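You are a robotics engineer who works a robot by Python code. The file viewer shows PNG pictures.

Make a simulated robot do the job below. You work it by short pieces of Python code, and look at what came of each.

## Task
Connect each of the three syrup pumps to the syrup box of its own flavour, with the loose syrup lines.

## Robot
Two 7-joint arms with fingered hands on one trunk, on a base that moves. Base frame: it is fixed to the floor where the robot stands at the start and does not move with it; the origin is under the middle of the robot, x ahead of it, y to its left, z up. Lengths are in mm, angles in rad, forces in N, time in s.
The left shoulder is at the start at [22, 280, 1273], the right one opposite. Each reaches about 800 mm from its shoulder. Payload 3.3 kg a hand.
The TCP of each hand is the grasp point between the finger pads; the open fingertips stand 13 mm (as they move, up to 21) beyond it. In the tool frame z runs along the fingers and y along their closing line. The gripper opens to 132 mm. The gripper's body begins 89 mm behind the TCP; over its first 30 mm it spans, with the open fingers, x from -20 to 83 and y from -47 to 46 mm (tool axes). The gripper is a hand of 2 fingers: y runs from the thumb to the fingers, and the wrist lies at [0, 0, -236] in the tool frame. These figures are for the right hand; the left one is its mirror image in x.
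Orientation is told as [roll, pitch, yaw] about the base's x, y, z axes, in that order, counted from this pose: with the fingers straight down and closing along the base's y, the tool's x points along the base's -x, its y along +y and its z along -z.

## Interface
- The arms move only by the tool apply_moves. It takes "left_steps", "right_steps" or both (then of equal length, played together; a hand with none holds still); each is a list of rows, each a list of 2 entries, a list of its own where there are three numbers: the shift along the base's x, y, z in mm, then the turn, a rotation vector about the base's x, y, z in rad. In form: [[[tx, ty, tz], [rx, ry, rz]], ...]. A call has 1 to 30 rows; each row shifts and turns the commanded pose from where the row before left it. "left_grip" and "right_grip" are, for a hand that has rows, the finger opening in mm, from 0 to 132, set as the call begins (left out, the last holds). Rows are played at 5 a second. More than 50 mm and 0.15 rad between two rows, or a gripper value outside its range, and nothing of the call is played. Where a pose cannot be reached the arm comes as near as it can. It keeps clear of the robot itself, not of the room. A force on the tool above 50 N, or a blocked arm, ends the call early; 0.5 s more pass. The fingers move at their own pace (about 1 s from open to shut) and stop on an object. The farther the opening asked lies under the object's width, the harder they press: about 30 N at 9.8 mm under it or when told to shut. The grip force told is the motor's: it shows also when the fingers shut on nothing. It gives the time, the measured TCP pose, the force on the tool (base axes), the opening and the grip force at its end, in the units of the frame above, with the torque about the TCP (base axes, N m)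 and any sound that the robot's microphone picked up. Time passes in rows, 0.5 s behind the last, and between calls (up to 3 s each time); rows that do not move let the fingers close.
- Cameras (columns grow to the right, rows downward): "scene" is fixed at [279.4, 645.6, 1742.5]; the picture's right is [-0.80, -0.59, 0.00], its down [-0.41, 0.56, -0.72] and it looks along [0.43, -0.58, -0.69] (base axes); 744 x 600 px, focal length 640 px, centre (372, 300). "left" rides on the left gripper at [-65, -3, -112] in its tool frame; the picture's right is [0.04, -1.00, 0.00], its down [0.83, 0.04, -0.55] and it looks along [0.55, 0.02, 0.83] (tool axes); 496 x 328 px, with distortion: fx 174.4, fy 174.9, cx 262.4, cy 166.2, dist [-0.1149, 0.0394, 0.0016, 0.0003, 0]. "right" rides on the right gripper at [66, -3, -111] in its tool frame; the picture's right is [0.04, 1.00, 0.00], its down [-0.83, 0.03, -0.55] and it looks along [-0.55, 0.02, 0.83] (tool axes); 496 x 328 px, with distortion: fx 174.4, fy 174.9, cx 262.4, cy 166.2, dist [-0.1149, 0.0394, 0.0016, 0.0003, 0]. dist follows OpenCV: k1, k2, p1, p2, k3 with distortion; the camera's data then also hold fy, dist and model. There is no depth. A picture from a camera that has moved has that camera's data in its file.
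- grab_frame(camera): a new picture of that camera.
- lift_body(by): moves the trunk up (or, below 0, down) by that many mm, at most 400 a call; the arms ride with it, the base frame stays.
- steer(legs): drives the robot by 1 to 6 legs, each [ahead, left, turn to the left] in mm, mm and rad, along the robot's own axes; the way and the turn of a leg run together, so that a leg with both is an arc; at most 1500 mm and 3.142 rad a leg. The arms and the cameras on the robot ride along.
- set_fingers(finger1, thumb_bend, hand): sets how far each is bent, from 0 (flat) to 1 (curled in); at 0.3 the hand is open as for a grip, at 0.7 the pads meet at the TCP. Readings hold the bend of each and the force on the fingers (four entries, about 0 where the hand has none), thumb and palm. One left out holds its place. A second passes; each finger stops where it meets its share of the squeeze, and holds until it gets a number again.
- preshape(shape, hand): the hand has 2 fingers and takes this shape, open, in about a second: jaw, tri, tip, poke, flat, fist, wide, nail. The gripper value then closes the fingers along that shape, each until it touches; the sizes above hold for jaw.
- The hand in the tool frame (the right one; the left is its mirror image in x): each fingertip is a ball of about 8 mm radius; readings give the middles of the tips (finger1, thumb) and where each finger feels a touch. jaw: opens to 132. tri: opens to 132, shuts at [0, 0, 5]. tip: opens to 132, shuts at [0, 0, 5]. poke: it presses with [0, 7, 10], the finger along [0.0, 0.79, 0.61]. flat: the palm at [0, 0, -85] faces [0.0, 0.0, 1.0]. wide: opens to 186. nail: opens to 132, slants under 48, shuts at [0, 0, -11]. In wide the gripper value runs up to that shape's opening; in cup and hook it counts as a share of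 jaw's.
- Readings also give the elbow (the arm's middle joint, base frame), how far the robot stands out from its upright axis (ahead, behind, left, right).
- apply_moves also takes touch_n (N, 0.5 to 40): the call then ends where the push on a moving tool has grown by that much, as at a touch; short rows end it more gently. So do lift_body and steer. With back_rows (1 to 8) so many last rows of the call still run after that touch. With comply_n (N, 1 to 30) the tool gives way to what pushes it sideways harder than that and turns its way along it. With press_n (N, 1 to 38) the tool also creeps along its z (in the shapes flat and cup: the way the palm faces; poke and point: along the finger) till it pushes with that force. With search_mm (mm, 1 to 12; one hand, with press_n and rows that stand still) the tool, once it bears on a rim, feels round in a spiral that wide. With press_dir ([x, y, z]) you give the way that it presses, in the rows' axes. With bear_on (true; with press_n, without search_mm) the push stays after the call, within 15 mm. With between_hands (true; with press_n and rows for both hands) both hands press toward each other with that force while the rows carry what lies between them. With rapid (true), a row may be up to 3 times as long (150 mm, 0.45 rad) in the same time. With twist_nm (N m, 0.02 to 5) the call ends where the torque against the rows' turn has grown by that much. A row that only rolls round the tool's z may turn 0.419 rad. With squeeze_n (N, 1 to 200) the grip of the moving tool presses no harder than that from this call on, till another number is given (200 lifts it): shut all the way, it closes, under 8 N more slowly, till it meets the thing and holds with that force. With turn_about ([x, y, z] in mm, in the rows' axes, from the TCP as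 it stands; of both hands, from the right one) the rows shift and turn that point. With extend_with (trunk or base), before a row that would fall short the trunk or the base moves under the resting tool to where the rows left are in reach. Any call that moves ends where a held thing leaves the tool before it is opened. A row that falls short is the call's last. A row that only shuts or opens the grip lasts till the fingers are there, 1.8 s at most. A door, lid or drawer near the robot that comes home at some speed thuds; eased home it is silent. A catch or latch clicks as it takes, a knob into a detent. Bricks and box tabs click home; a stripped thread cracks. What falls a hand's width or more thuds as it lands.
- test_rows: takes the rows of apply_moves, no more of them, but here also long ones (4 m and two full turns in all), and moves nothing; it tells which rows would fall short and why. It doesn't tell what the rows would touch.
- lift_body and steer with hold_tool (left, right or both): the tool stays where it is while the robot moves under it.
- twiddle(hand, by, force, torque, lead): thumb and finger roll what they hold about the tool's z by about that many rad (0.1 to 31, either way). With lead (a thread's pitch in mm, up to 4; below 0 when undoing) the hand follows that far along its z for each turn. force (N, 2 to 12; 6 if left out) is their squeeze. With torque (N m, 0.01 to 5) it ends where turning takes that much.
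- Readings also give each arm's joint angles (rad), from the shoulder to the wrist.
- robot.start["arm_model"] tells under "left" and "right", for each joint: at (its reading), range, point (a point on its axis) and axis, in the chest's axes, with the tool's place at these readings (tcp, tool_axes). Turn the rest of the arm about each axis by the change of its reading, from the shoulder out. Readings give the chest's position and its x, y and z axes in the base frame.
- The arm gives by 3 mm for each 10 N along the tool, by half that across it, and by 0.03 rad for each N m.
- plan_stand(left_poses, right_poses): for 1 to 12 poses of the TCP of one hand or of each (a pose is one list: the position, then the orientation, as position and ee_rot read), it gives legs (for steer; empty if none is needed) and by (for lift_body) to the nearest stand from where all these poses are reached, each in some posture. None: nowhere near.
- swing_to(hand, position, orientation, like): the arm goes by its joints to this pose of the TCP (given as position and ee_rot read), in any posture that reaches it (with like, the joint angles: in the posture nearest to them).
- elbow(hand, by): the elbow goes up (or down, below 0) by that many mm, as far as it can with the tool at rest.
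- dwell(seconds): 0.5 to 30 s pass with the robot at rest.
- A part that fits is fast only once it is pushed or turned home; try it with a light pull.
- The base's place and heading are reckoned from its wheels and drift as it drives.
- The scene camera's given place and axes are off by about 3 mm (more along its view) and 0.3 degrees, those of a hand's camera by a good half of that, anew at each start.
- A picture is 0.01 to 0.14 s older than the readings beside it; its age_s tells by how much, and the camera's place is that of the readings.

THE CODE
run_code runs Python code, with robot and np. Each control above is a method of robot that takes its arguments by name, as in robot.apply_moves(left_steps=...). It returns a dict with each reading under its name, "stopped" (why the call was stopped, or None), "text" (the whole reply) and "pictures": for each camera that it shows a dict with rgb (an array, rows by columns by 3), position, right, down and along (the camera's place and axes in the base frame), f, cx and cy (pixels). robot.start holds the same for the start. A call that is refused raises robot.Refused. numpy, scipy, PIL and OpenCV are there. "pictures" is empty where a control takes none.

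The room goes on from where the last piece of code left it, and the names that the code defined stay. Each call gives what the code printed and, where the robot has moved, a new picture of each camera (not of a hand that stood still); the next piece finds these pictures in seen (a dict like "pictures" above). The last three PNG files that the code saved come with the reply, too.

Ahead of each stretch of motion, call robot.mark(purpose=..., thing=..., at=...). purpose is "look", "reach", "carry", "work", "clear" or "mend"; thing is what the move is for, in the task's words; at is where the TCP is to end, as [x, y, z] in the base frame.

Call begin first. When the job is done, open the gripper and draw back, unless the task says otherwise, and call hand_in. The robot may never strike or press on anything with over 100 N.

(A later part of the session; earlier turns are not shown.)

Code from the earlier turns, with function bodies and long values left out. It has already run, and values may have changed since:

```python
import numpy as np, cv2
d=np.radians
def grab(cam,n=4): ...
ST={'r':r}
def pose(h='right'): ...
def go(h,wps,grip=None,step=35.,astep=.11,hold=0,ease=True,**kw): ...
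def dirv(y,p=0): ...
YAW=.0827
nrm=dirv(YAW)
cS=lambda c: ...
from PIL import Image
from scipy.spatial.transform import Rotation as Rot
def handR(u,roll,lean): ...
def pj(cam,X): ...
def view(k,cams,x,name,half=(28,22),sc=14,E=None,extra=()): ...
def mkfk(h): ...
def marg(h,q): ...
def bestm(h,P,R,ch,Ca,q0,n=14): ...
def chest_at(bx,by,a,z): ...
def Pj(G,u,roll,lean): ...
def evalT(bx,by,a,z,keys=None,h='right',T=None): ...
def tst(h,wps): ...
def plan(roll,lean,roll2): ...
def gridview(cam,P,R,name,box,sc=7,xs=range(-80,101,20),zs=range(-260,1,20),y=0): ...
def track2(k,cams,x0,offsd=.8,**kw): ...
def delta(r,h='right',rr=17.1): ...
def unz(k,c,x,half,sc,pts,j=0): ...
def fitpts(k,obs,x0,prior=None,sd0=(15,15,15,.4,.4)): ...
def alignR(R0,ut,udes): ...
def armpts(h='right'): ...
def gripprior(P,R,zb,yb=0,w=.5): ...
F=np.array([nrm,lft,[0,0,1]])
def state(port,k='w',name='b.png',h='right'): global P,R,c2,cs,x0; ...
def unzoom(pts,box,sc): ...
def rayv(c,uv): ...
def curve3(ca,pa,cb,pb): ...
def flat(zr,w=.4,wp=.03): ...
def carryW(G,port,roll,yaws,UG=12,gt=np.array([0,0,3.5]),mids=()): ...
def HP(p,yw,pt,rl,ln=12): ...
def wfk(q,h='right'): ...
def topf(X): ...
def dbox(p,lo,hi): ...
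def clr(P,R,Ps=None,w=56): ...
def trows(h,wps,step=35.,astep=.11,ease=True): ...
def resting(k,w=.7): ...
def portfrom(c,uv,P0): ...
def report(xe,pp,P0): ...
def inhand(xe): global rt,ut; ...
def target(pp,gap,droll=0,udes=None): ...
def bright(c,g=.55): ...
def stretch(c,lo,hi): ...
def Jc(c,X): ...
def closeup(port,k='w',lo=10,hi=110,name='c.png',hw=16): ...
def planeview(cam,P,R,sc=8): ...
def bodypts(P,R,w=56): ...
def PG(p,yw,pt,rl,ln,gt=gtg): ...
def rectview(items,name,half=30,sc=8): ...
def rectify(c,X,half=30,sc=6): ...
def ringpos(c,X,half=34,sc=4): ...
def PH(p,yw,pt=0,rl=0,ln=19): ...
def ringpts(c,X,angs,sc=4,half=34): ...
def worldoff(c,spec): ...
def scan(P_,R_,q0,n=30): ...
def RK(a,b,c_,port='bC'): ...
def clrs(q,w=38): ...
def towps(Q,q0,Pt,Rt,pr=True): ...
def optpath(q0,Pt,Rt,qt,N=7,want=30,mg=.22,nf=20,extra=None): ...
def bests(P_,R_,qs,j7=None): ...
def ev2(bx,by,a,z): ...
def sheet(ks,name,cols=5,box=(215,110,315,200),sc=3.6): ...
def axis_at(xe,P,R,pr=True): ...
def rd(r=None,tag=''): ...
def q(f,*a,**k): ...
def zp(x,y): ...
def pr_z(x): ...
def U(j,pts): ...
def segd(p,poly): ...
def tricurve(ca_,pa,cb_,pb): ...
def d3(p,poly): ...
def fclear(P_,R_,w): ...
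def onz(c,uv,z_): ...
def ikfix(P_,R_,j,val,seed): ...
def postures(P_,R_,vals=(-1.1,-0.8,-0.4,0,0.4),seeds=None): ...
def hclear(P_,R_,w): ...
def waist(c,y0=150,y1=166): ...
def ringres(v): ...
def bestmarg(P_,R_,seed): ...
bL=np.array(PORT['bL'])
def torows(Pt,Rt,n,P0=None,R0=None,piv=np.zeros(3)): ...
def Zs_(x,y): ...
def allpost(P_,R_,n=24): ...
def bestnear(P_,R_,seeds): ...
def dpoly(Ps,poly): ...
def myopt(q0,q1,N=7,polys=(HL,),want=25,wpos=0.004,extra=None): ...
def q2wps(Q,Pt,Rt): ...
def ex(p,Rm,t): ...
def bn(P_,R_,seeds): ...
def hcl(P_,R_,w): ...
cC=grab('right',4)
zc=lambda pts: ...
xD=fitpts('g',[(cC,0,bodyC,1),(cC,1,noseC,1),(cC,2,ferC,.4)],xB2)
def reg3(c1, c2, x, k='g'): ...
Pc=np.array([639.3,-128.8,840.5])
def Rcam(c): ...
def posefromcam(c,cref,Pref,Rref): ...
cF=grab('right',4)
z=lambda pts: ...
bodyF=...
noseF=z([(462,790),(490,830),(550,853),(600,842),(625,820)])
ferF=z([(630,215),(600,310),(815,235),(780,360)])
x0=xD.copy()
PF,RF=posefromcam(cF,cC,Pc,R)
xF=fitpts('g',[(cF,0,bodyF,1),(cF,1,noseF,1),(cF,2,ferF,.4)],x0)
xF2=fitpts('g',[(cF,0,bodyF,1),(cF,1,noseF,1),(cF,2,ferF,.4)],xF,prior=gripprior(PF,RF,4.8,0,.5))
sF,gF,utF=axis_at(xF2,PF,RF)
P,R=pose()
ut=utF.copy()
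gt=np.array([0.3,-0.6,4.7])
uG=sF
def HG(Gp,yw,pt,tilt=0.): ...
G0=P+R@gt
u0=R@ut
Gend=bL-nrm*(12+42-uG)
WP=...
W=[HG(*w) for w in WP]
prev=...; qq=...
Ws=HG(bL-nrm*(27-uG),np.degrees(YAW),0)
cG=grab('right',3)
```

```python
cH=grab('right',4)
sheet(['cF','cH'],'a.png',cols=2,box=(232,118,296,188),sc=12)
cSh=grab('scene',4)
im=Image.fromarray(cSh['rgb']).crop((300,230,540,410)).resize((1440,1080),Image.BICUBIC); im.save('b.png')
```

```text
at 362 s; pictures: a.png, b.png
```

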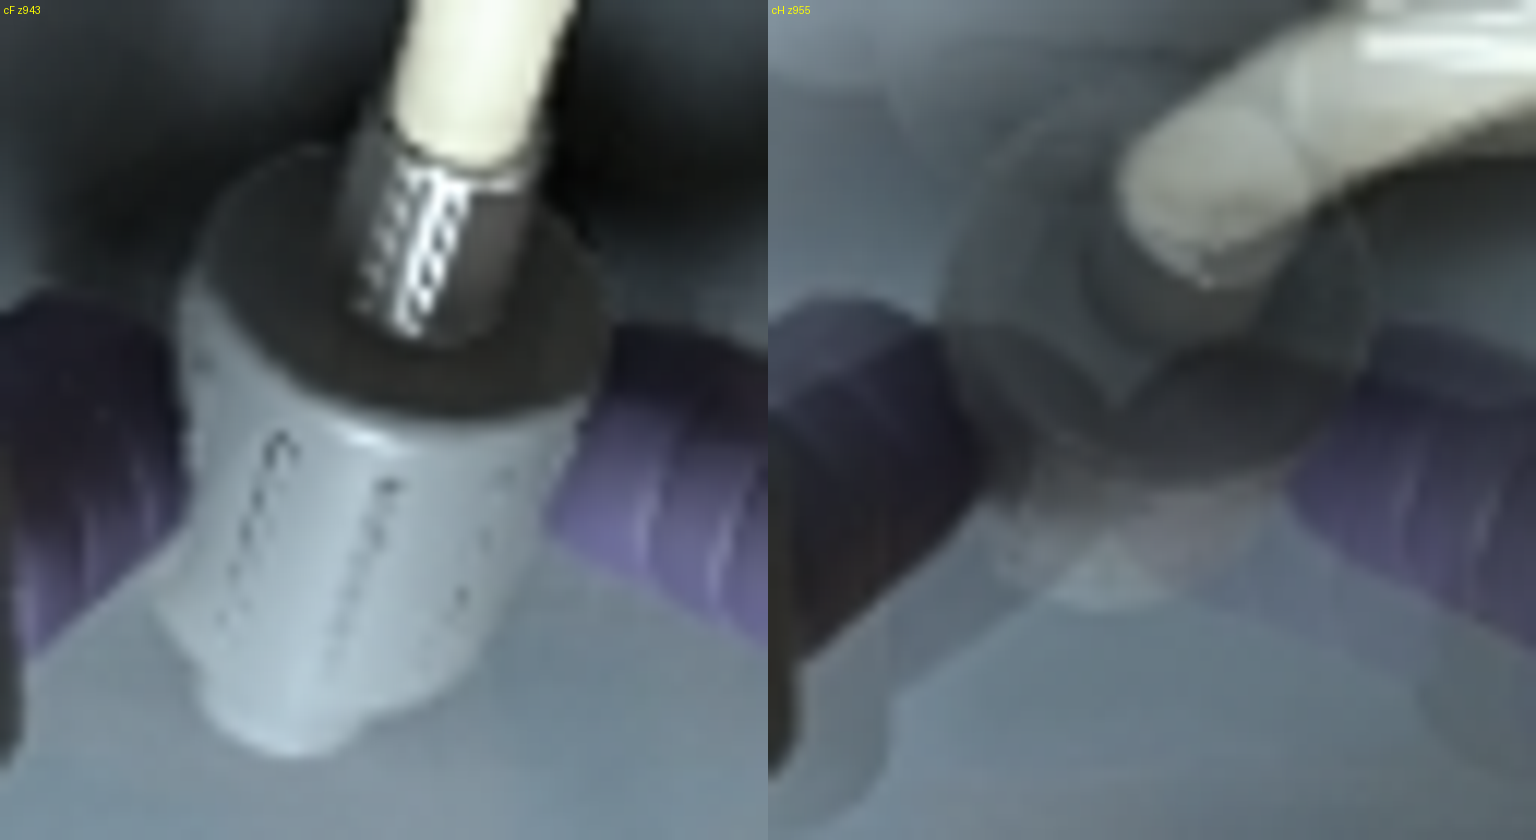

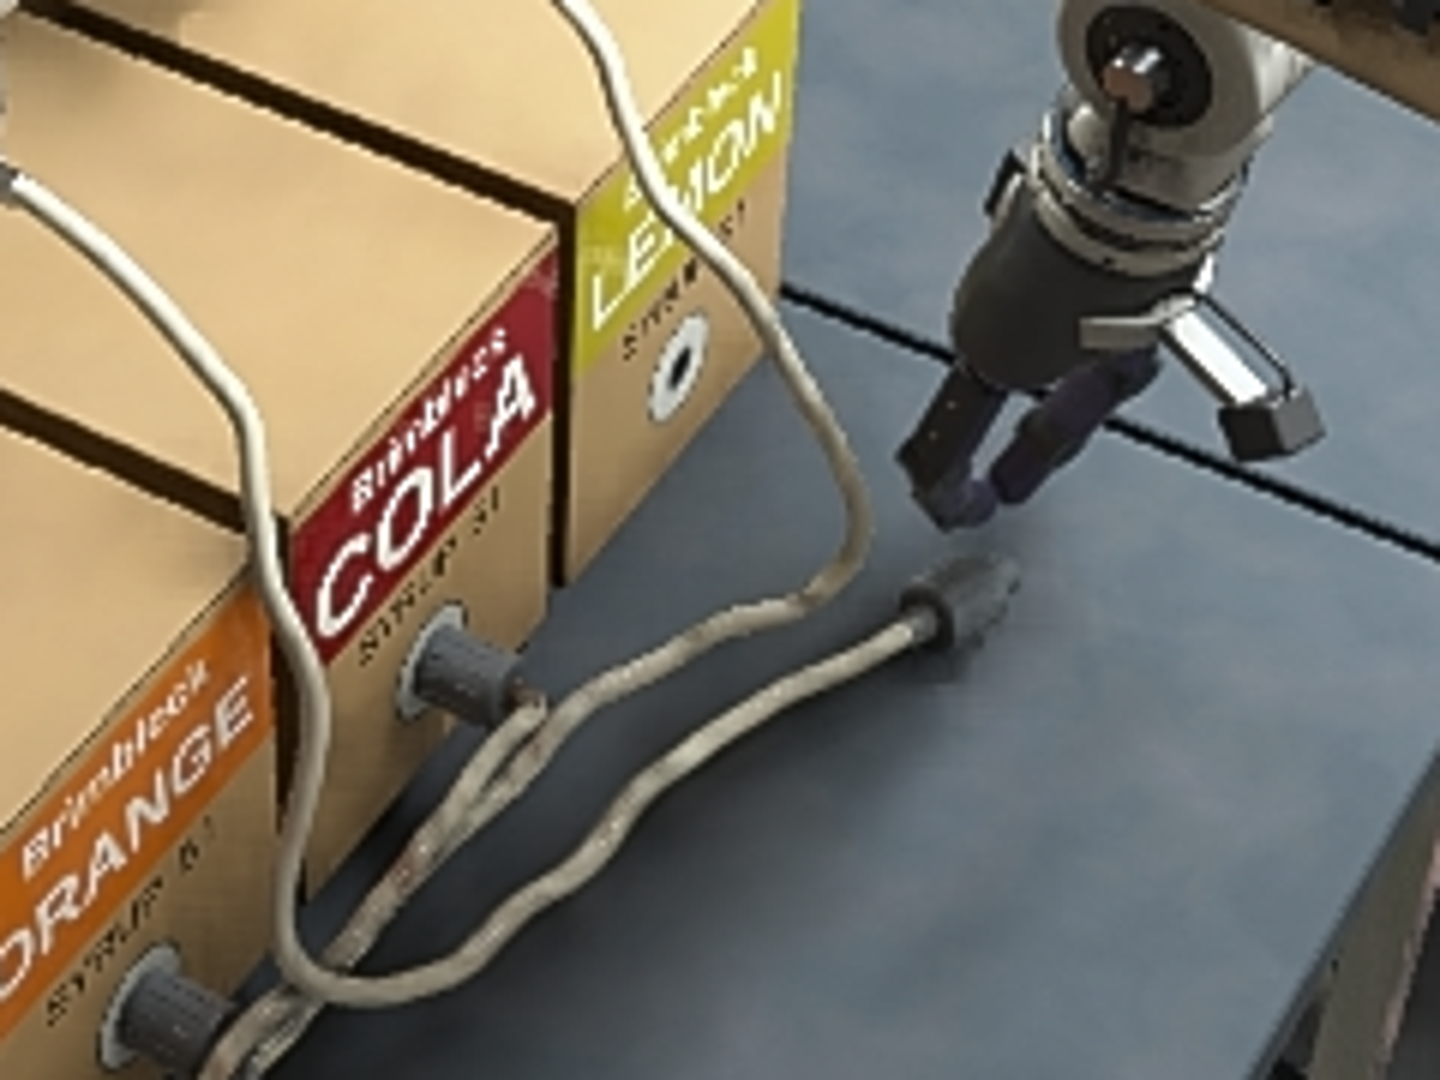

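```python
sG=dict(seen['scene']); hG=dict(seen['right']); PG_,RG_=pose()
print(ST['r']['pictures'].keys(), sG.get('age_s'),hG.get('age_s'))
im=Image.fromarray(sG['rgb']).crop((280,230,520,410)).resize((1440,1080),Image.BICUBIC); im.save('b.png')
Image.fromarray(hG['rgb']).resize((1488,984),Image.BICUBIC).save('a.png')
cams=[k for k,v in globals().items() if isinstance(v,dict) and 'rgb' in v and 'position' in v]
for k in cams[-40:]: 
    c=globals()[k]; print(k,np.round(c['position']),c['rgb'].shape[1],np.round(c['along'],2))
print(cS.keys(), cS['position'], sG['position'])
```

```text
dict_keys([]) 0.055 0.024
c3 [598.  47. 928.] 496 [ 0.57 -0.75 -0.32]
c4 [ 673.  -51. 1040.] 496 [ 0.98  0.19 -0.06]
c2 [ 597. -162.  942.] 496 [ 0.86  0.01 -0.52]
cl [-114.  585. 1337.] 496 [-0.1  -0.54 -0.83]
c1 [557. 139. 990.] 496 [-0.01 -0.33 -0.94]
cs3 [ 278.  648. 1744.] 744 [ 0.43 -0.58 -0.7 ]
cg [696.  24. 953.] 496 [-0.47  0.15 -0.87]
c5 [ 739.  189. 1131.] 496 [ 0.64  0.66 -0.39]
cs5 [ 278.  648. 1744.] 744 [ 0.43 -0.58 -0.7 ]
cs1 [ 279.  646. 1742.] 744 [ 0.43 -0.58 -0.69]
v_ [645. -40. 941.] 496 [ 0.37  0.41 -0.83]
cv1 [ 600.  103. 1046.] 496 [ 0.38 -0.79 -0.48]
cv2_ [582.  58. 951.] 496 [ 0.57 -0.75 -0.32]
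csn [ 279.  646. 1742.] 744 [ 0.43 -0.58 -0.69]
ca_ [598.  47. 928.] 496 [ 0.57 -0.75 -0.32]
cb_ [ 600.  103. 1046.] 496 [ 0.38 -0.79 -0.48]
csS [ 278.  648. 1744.] 744 [ 0.43 -0.58 -0.7 ]
cNow [626.  10. 945.] 496 [ 0.16 -0.53 -0.83]
cL [586.  54. 898.] 496 [ 0.41 -0.81 -0.42]
cA [591. -61. 930.] 496 [ 0.29 -0.73 -0.62]
cB [591. -61. 929.] 496 [ 0.29 -0.73 -0.62]
cC [625. -51. 941.] 496 [ 0.1  -0.65 -0.75]
cD [627. -51. 943.] 496 [ 0.1  -0.65 -0.75]
cE [627. -51. 943.] 496 [ 0.1  -0.65 -0.75]
cF [627. -51. 943.] 496 [ 0.1  -0.65 -0.75]
cG [ 572. -143.  955.] 496 [ 0.7  -0.19 -0.68]
cI [ 734.  162. 1153.] 496 [ 0.7  -0.49 -0.52]
cJ [ 759.  157. 1167.] 496 [ 0.61 -0.46 -0.65]
cK [ 764.  158. 1167.] 496 [ 0.61 -0.46 -0.65]
cM [ 765.  160. 1164.] 496 [ 0.61 -0.47 -0.64]
cN [ 768.  160. 1170.] 496 [ 0.58 -0.47 -0.66]
cO [ 775.  162. 1170.] 496 [ 0.58 -0.47 -0.66]
cP [ 779.  162. 1171.] 496 [ 0.58 -0.48 -0.66]
cQ [ 779.  162. 1170.] 496 [ 0.59 -0.47 -0.66]
cv3 [480. 104. 969.] 496 [-0.37 -0.49 -0.79]
cSa [ 279.  646. 1742.] 744 [ 0.43 -0.58 -0.69]
cSb [ 279.  646. 1742.] 744 [ 0.43 -0.58 -0.69]
cSh [ 279.  646. 1742.] 744 [ 0.43 -0.58 -0.69]
sG [ 279.  646. 1742.] 744 [ 0.43 -0.58 -0.69]
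hG [ 571. -143.  955.] 496 [ 0.7  -0.19 -0.68]
Traceback (most recent call last):
  File "code297", line 9, in <module>
    print(cS.keys(), cS['position'], sG['position'])
          ^^^^^^^
AttributeError: 'function' object has no attribute 'keys'
at 362 s; pictures: b.png, a.png
```

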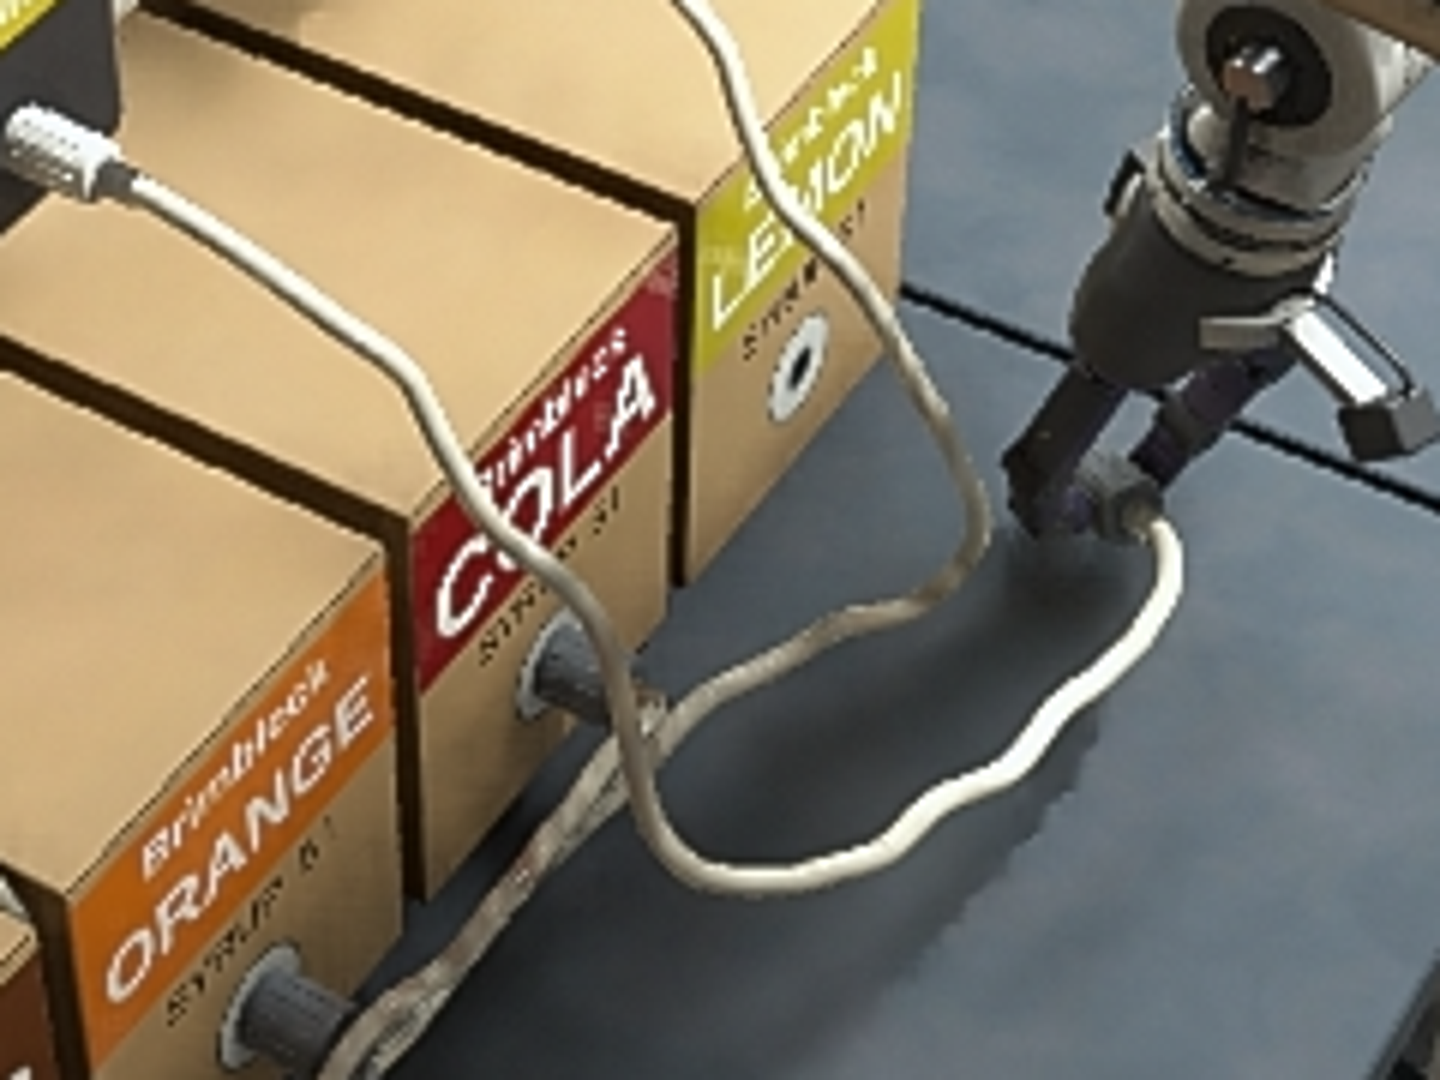

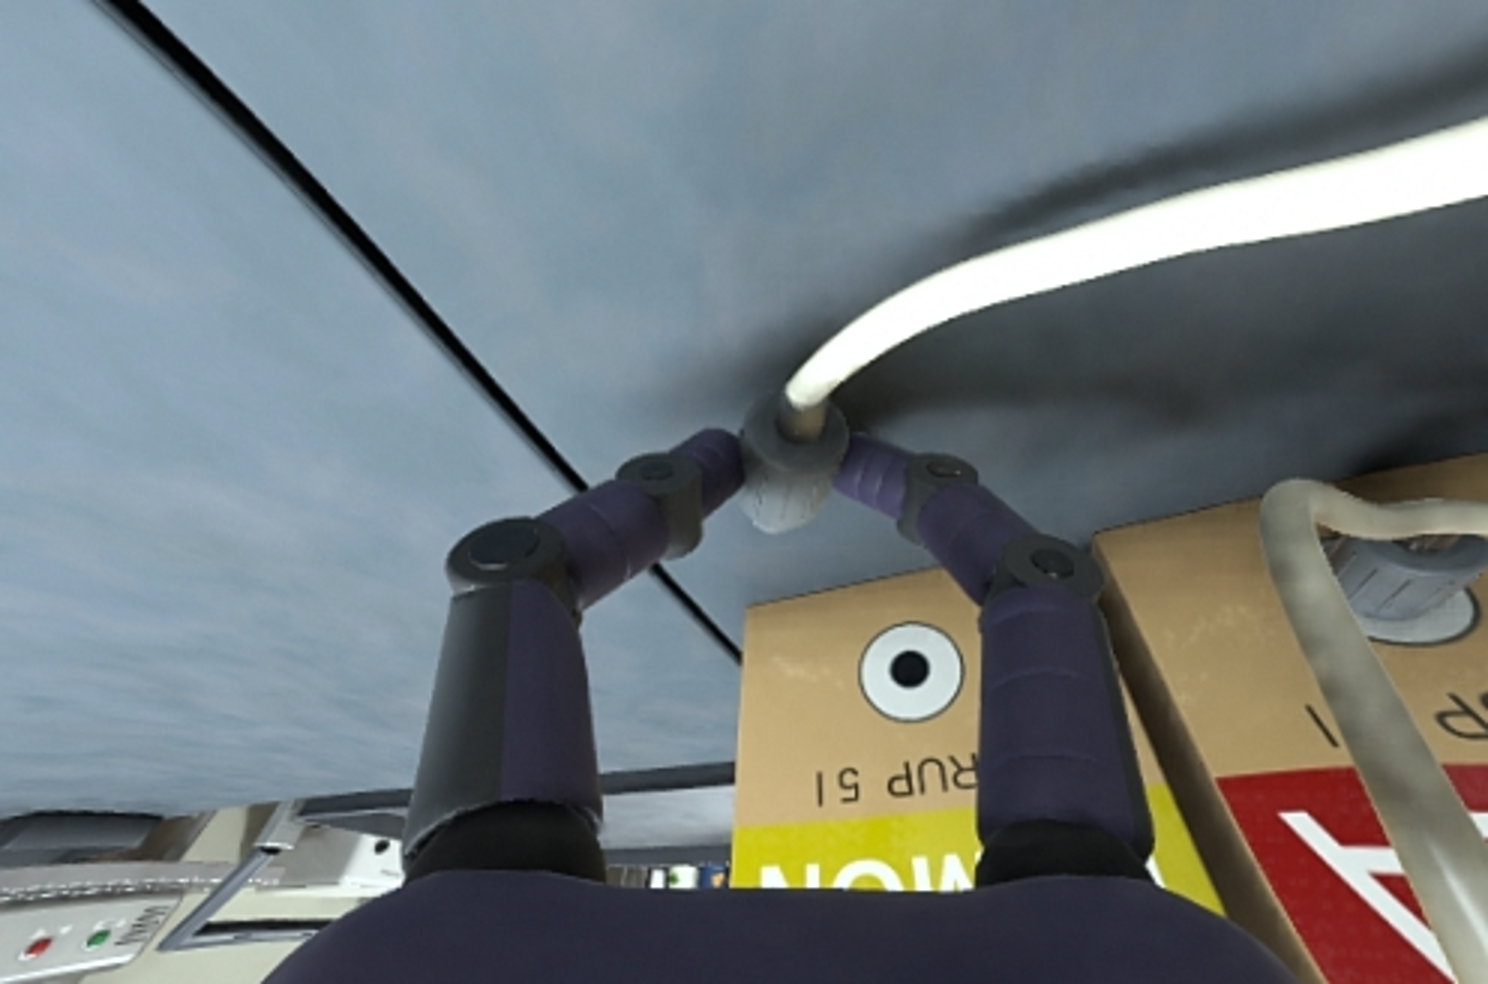

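```python
sGc=cS(sG)
pa_=np.array([(806,395),(830,367),(860,342),(900,317),(950,292),(1000,273),(1060,255),(1120,236),(1180,220),(1250,207),(1330,197),(1400,180),(1480,156)])/3-.5
pb_=np.array([(1148,520),(1166,545),(1170,575),(1158,610),(1135,645),(1100,680),(1060,710),(1030,745),(1005,772),(965,787),(925,810),(890,845),(840,866),(780,878),(720,876),(675,855),(648,810),(632,740),(612,660),(570,590),(505,535),(450,450),(405,370),(310,305),(140,190)])/6-.5+[280,230]
def tri(ca,pa,cb,pb,t0=40,t1=260):
    out=[]
    for uv in pa:
        dv=np.ravel(rayv(ca,uv)); dv=dv/np.linalg.norm(dv)
        ts=np.arange(t0,t1,0.25); X=np.array(ca['position'])+ts[:,None]*dv
        ds=np.array([segd(p,pb) for p in pj(cb,X)]); i=ds.argmin(); out.append(np.r_[X[i],ts[i],ds[i]])
    return np.array(out)
T_=tri(hG,pa_,sGc,pb_); print(np.round(T_,1))
print(np.round((T_[:,:3]-PG_)@RG_,1))
# plug pose in hG
z=lambda pts:(np.array(pts,float)-[770,0])/5.5-.5+[200,70]
bodyG=z([(1028,415),(1040,370),(1075,337),(1215,375),(1227,415),(1215,460),(1190,510),(1165,555),(1135,580),(1028,530),(1045,565)])
noseG=z([(1065,588),(1090,595),(1115,590)])
ferG=z([(1095,375),(1190,365),(1180,400)])
x0=np.r_[PG_+RG_@(gt-12.4*ut),d(-27),d(-15)]
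xG=fitpts('g',[(cG,0,bodyG,1),(cG,1,noseG,1),(cG,2,ferG,.4)],x0,prior=gripprior(PG_,RG_,4.8,-1,1.)); axis_at(xG,PG_,RG_)
view('g',[cG,sGc],xG,'a.png',half=(35,35),sc=11,extra=[T_[:,:3]])
```

```text
[[ 635.8 -156.9  862.8  113.2    0. ]
 [ 628.3 -150.2  865.9  106.     0. ]
 [ 623.8 -143.5  866.9  102.5    0. ]
 [ 619.2 -135.8  869.2   98.5    0. ]
 [ 616.4 -126.8  869.5   98.     0. ]
 [ 662.6  -91.2  776.   207.5    0. ]
 [ 612.7 -109.5  872.1   98.5    0. ]
 [ 636.4  -74.1  821.5  163.8    0. ]
 [ 614.2  -87.5  866.1  113.2    0.6]
 [ 611.4  -81.8  872.9  110.     0.7]
 [ 609.7  -76.6  879.4  107.8    0.3]
 [ 608.   -73.1  883.2  106.8    0.4]
 [ 606.3  -70.3  886.7  105.8    0.6]]
[[ 23.9   1.6  -6.4]
 [ 32.1   5.7 -11.4]
 [ 38.   10.7 -13.8]
 [ 44.   16.8 -17.6]
 [ 49.2  24.5 -19. ]
 [ 38.2  71.6  80. ]
 [ 57.   39.9 -23.5]
 [ 57.2  80.4  28.8]
 [ 63.5  61.3 -18.7]
 [ 66.2  66.  -26.3]
 [ 67.9  70.5 -33.3]
 [ 69.5  73.4 -37.6]
 [ 71.2  75.5 -41.6]]
rear [ 647.1 -161.6  859.6] yaw,pitch [-25.  -12.8] sd [0.6 0.2 0.8 0.7 0.8] res px [-0.3  0.1  0.1 -0.2  0.1 -0.1  0.3  0.8  0.2  1.3 -0.2  0.  -0.  -0.7 -0.2 -0.2 -0.4 -0.  -0. ]
u=13.6 axis in tool [ 0.71 -1.3   5.52] ut [-0.89 -0.13  0.44]
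at 362 s; pictures: a.png
```

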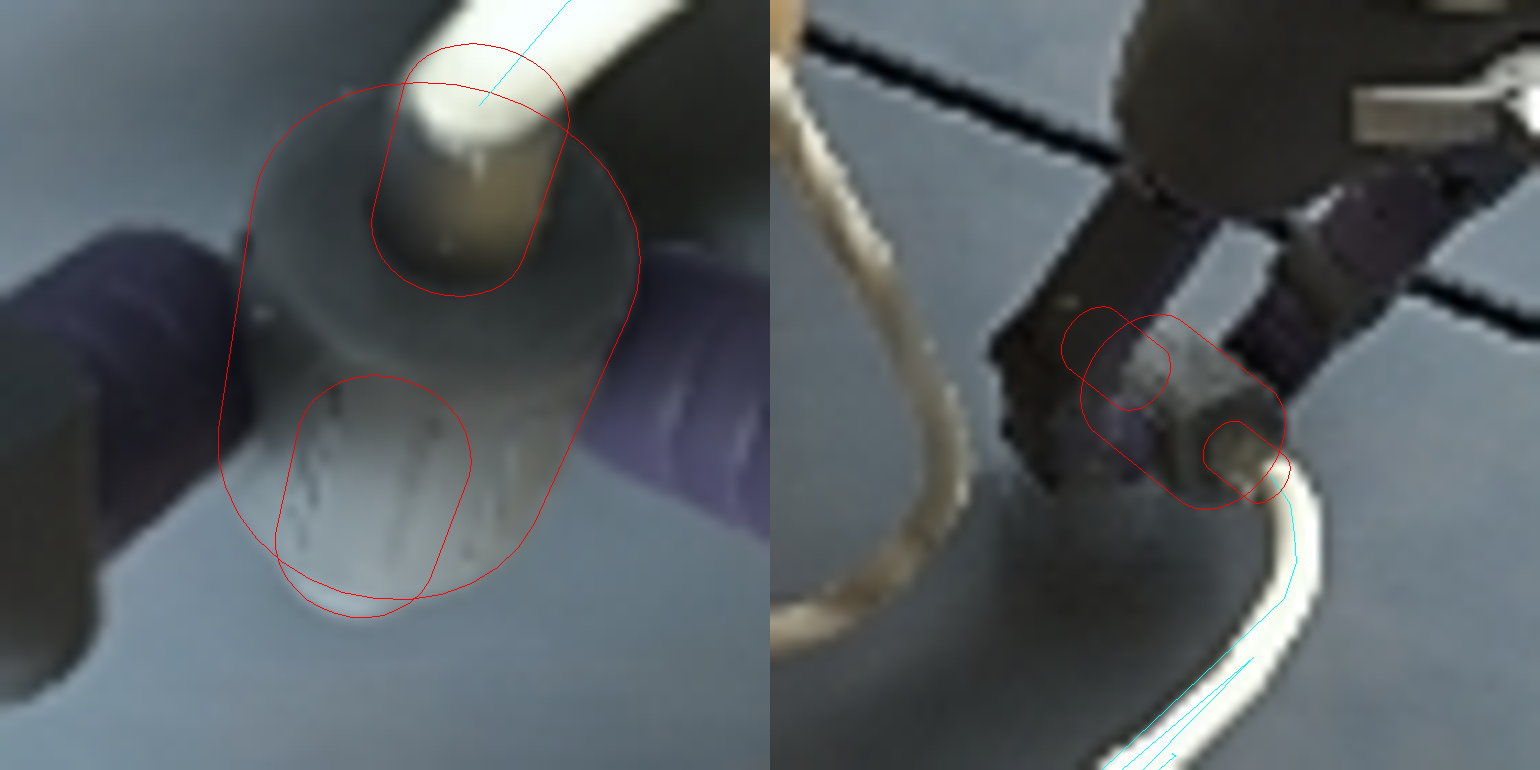

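```python
s0=robot.start['pictures']['scene']
Image.fromarray(s0['rgb']).crop((240,260,600,560)).resize((1440,1200),Image.BICUBIC).save('a.png')
cI=grab('right',4); cSi=grab('scene',4); cLi=grab('left',4)
Image.fromarray(cI['rgb']).resize((1488,984),Image.BICUBIC).save('b.png')
Image.fromarray(cLi['rgb']).resize((1488,984),Image.BICUBIC).save('c.png')
print(robot.start['text'][:2500])
```

```text
time: 0.0
left_position: [338.6, 230.5, 1255.4]
left_ee_rot: [-0.001, 0.001, 0.002]
left_contact_force: [0.4, -0.4, -0.9]
left_wrist_torque: [0.0, 0.0, 0.0]
left_width: 131.9
left_gripper_force: 0.0
left_shape: jaw
left_bend: [0.3, 0.3]
left_finger forces: [0.1, 0.1, 0.1, 0.1, 0.0, 0.0]
left_fingertips: [[0.2, 74.4, 4.5], [-0.1, -75.1, 5.4]]
left_joint angles: [2.698, 0.353, -2.128, 1.677, -1.461, 1.0, -2.068]
left_elbow: [160.1, 357.6, 1517.7]
right_position: [395.1, -108.0, 1288.4]
right_ee_rot: [-0.002, 0.002, 0.0]
right_contact_force: [-0.5, -0.2, 0.5]
right_wrist_torque: [-0.01, 0.01, -0.01]
right_width: 132.1
right_gripper_force: 0.0
right_shape: jaw
right_bend: [0.3, 0.3]
right_finger forces: [0.1, 0.0, 0.1, 0.1, 0.1, 0.1]
right_fingertips: [[-0.4, 74.2, 4.4], [0.4, -74.3, 5.4]]
right_joint angles: [2.679, -0.253, -2.539, 1.075, -1.18, 1.489, 1.037]
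right_elbow: [166.1, -192.2, 1510.6]
trunk travel left (down, up): [-554.0, 206.0]
robot x, y, heading: [1.4, -0.7, 0.001]
stands out: [443.0, 280.0, 430.0, 342.0]
chest position: [6.1, 0.7, 1272.6]
chest axes: [[0.9999, 0.0, -0.0131], [0.0, 1.0, -0.0009], [0.0131, 0.0009, 0.9999]]
at 362 s; pictures: a.png, b.png, c.png
```

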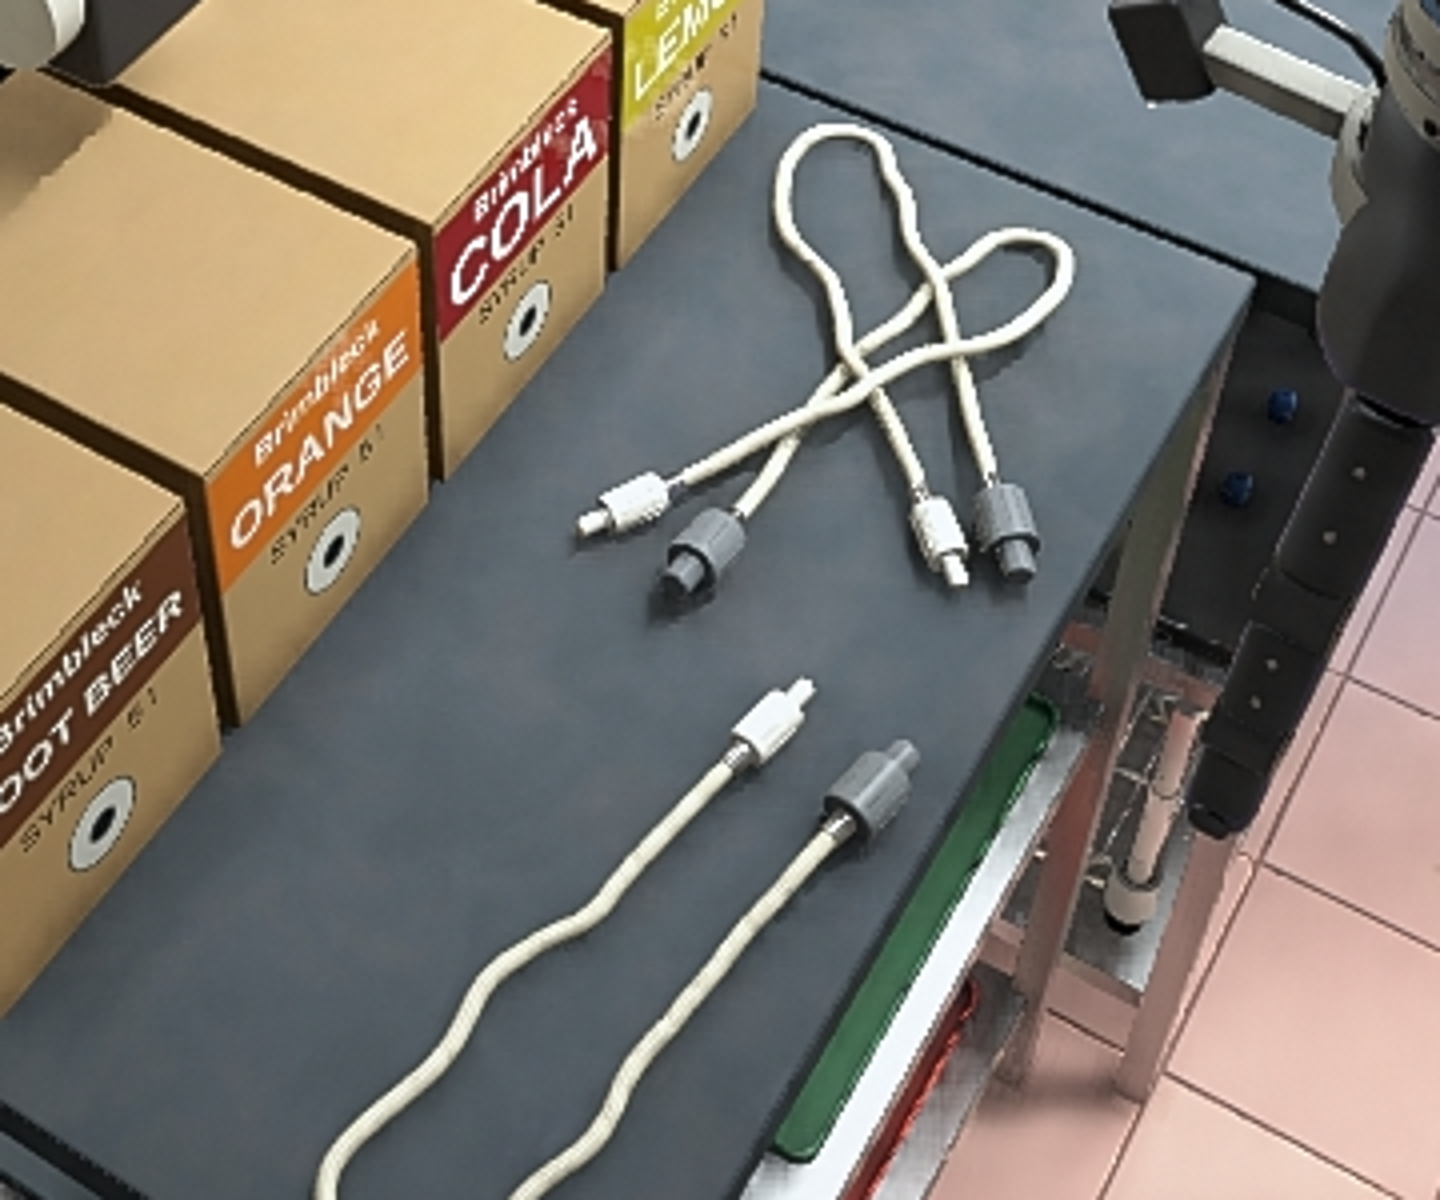

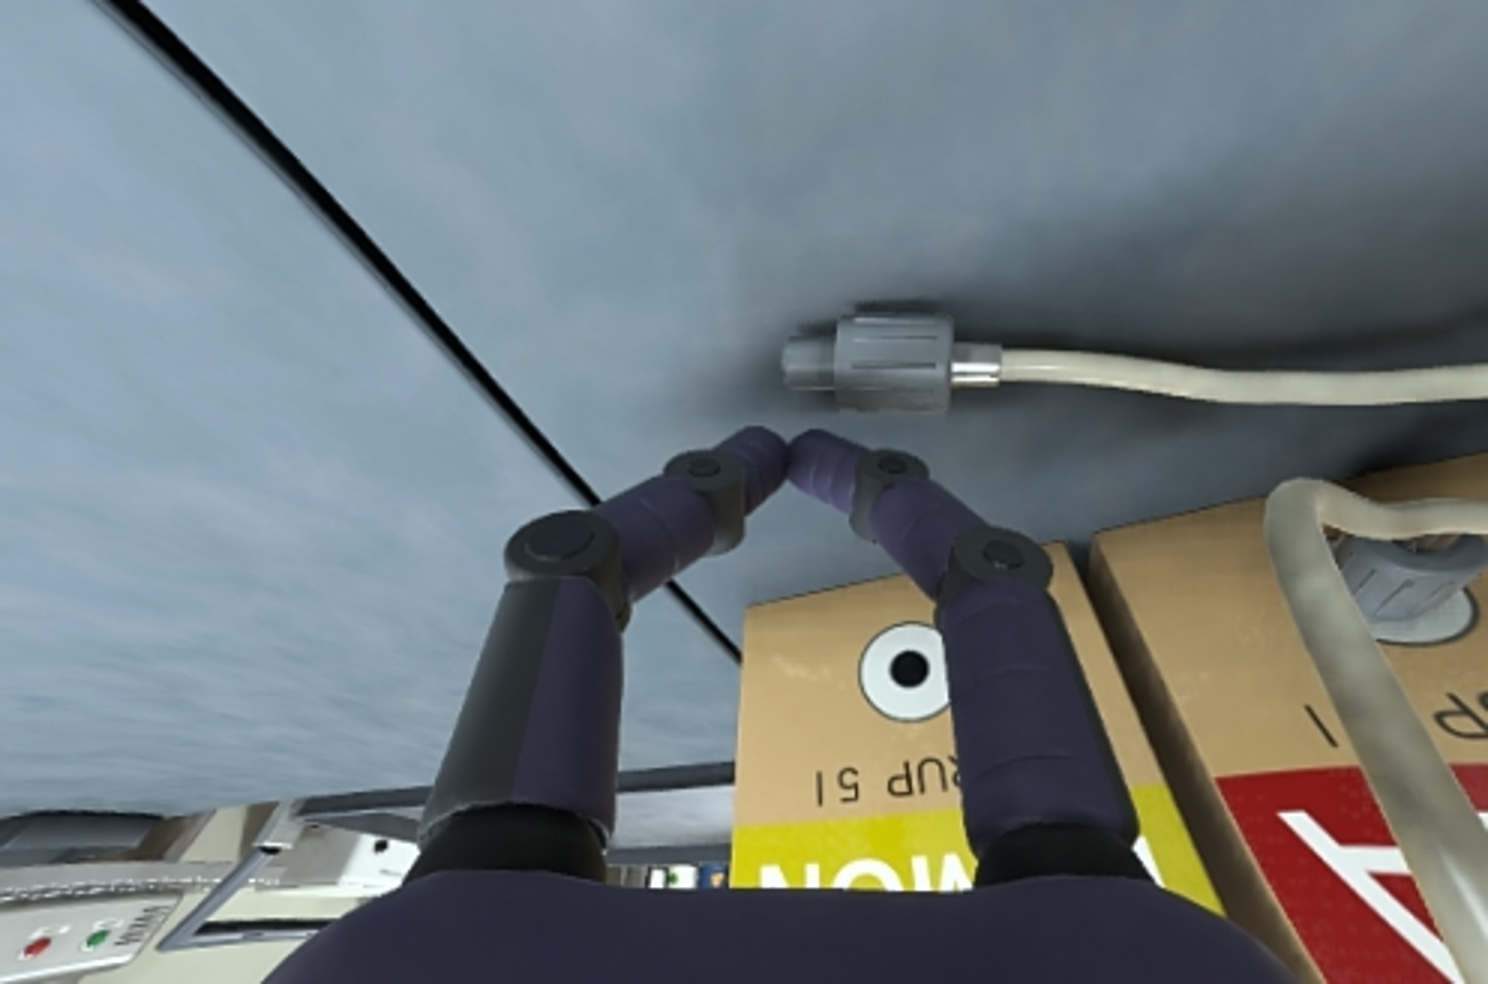

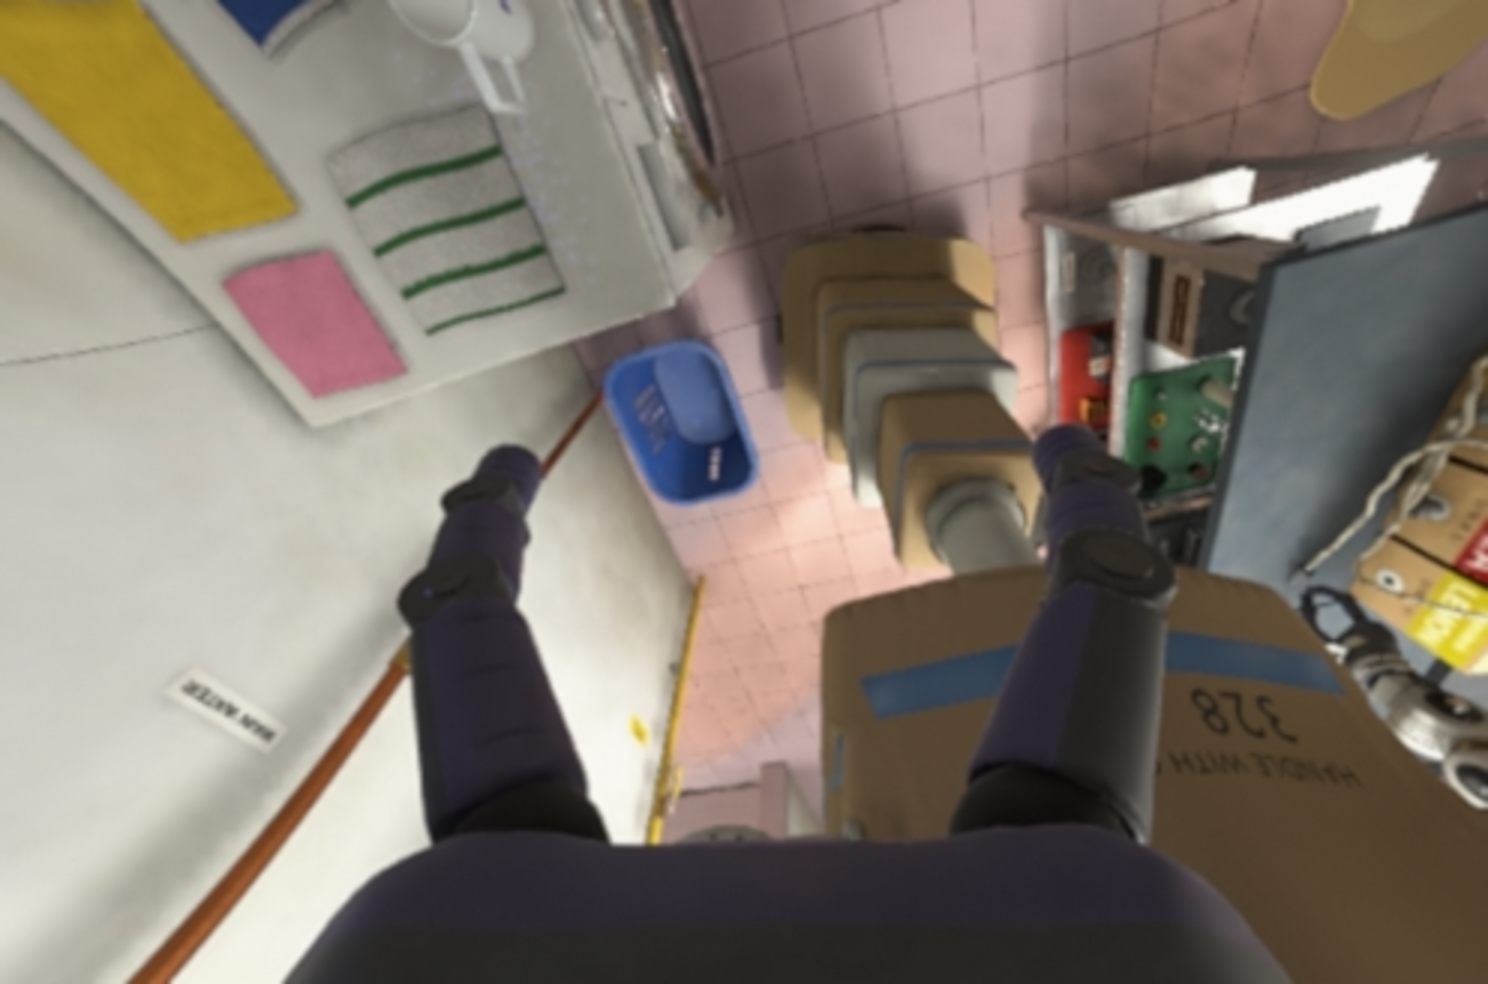

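```python
Image.fromarray(s0['rgb']).crop((220,400,500,600)).resize((1400,1000),Image.BICUBIC).save('a.png')
Image.fromarray(cSi['rgb']).crop((280,230,520,410)).resize((1440,1080),Image.BICUBIC).save('b.png')
Image.fromarray(cLi['rgb']).crop((416,110,496,220)).resize((880,1210),Image.BICUBIC).save('c.png')
for k in ('HOSE','H2','H3','HO','HY','HL','w1','g1','w2','g2','w3','g3','xw1','xg1'):
    if k in globals(): print(k,np.round(np.array(globals()[k],float)).tolist() if np.size(globals()[k])<60 else np.shape(globals()[k]))
```

```text
HOSE (25, 3)
H2 [[757.0, 10.0, 823.0, 0.0], [745.0, -25.0, 845.0, 1.0], [733.0, -73.0, 864.0, 1.0], [712.0, -121.0, 890.0, 1.0], [676.0, -168.0, 909.0, 0.0], [659.0, -186.0, 920.0, 0.0], [654.0, -184.0, 945.0, 0.0], [696.0, -150.0, 998.0, 0.0], [876.0, -387.0, 775.0, 0.0], [1033.0, -530.0, 673.0, 0.0]]
H3 [[475.0, 73.0, 816.0, 0.0], [508.0, 95.0, 834.0, 0.0], [556.0, 112.0, 837.0, 0.0], [605.0, 147.0, 865.0, 0.0], [656.0, 172.0, 855.0, 0.0], [696.0, 190.0, 849.0, 3.0], [750.0, 166.0, 811.0, 4.0], [857.0, 101.0, 729.0, 0.0]]
HO [[704.0, 154.0, 862.0, 0.0], [711.0, 117.0, 865.0, 1.0], [713.0, 77.0, 870.0, 0.0], [707.0, 47.0, 878.0, 0.0], [701.0, 13.0, 889.0, 0.0], [689.0, -20.0, 893.0, 0.0], [672.0, -45.0, 900.0, 0.0], [657.0, -64.0, 901.0, 0.0], [652.0, -82.0, 915.0, 0.0], [667.0, -90.0, 938.0, 0.0], [693.0, -80.0, 987.0, 2.0], [726.0, -110.0, 970.0, 4.0]]
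HY -73.0
HL [[829.0, 92.0, 1078.0], [777.0, 89.0, 1057.0], [732.0, 97.0, 1015.0], [711.0, 103.0, 944.0], [702.0, 126.0, 915.0], [689.0, 126.0, 893.0], [656.0, 111.0, 878.0], [624.0, 89.0, 876.0], [570.0, 55.0, 865.0], [520.0, 35.0, 845.0], [481.0, 22.0, 826.0], [461.0, 19.0, 822.0], [427.0, 2.0, 796.0]]
g1 (328, 496)
Traceback (most recent call last):
  File "code300", line 6, in <module>
    if k in globals(): print(k,np.round(np.array(globals()[k],float)).tolist() if np.size(globals()[k])<60 else np.shape(globals()[k]))
                                                                                  ~~~~~~~^^^^^^^^^^^^^^
ValueError: setting an array element with a sequence. The requested array has an inhomogeneous shape after 3 dimensions. The detected shape was (6, 2, 3) + inhomogeneous part.
at 362 s; pictures: a.png, b.png, c.png
```

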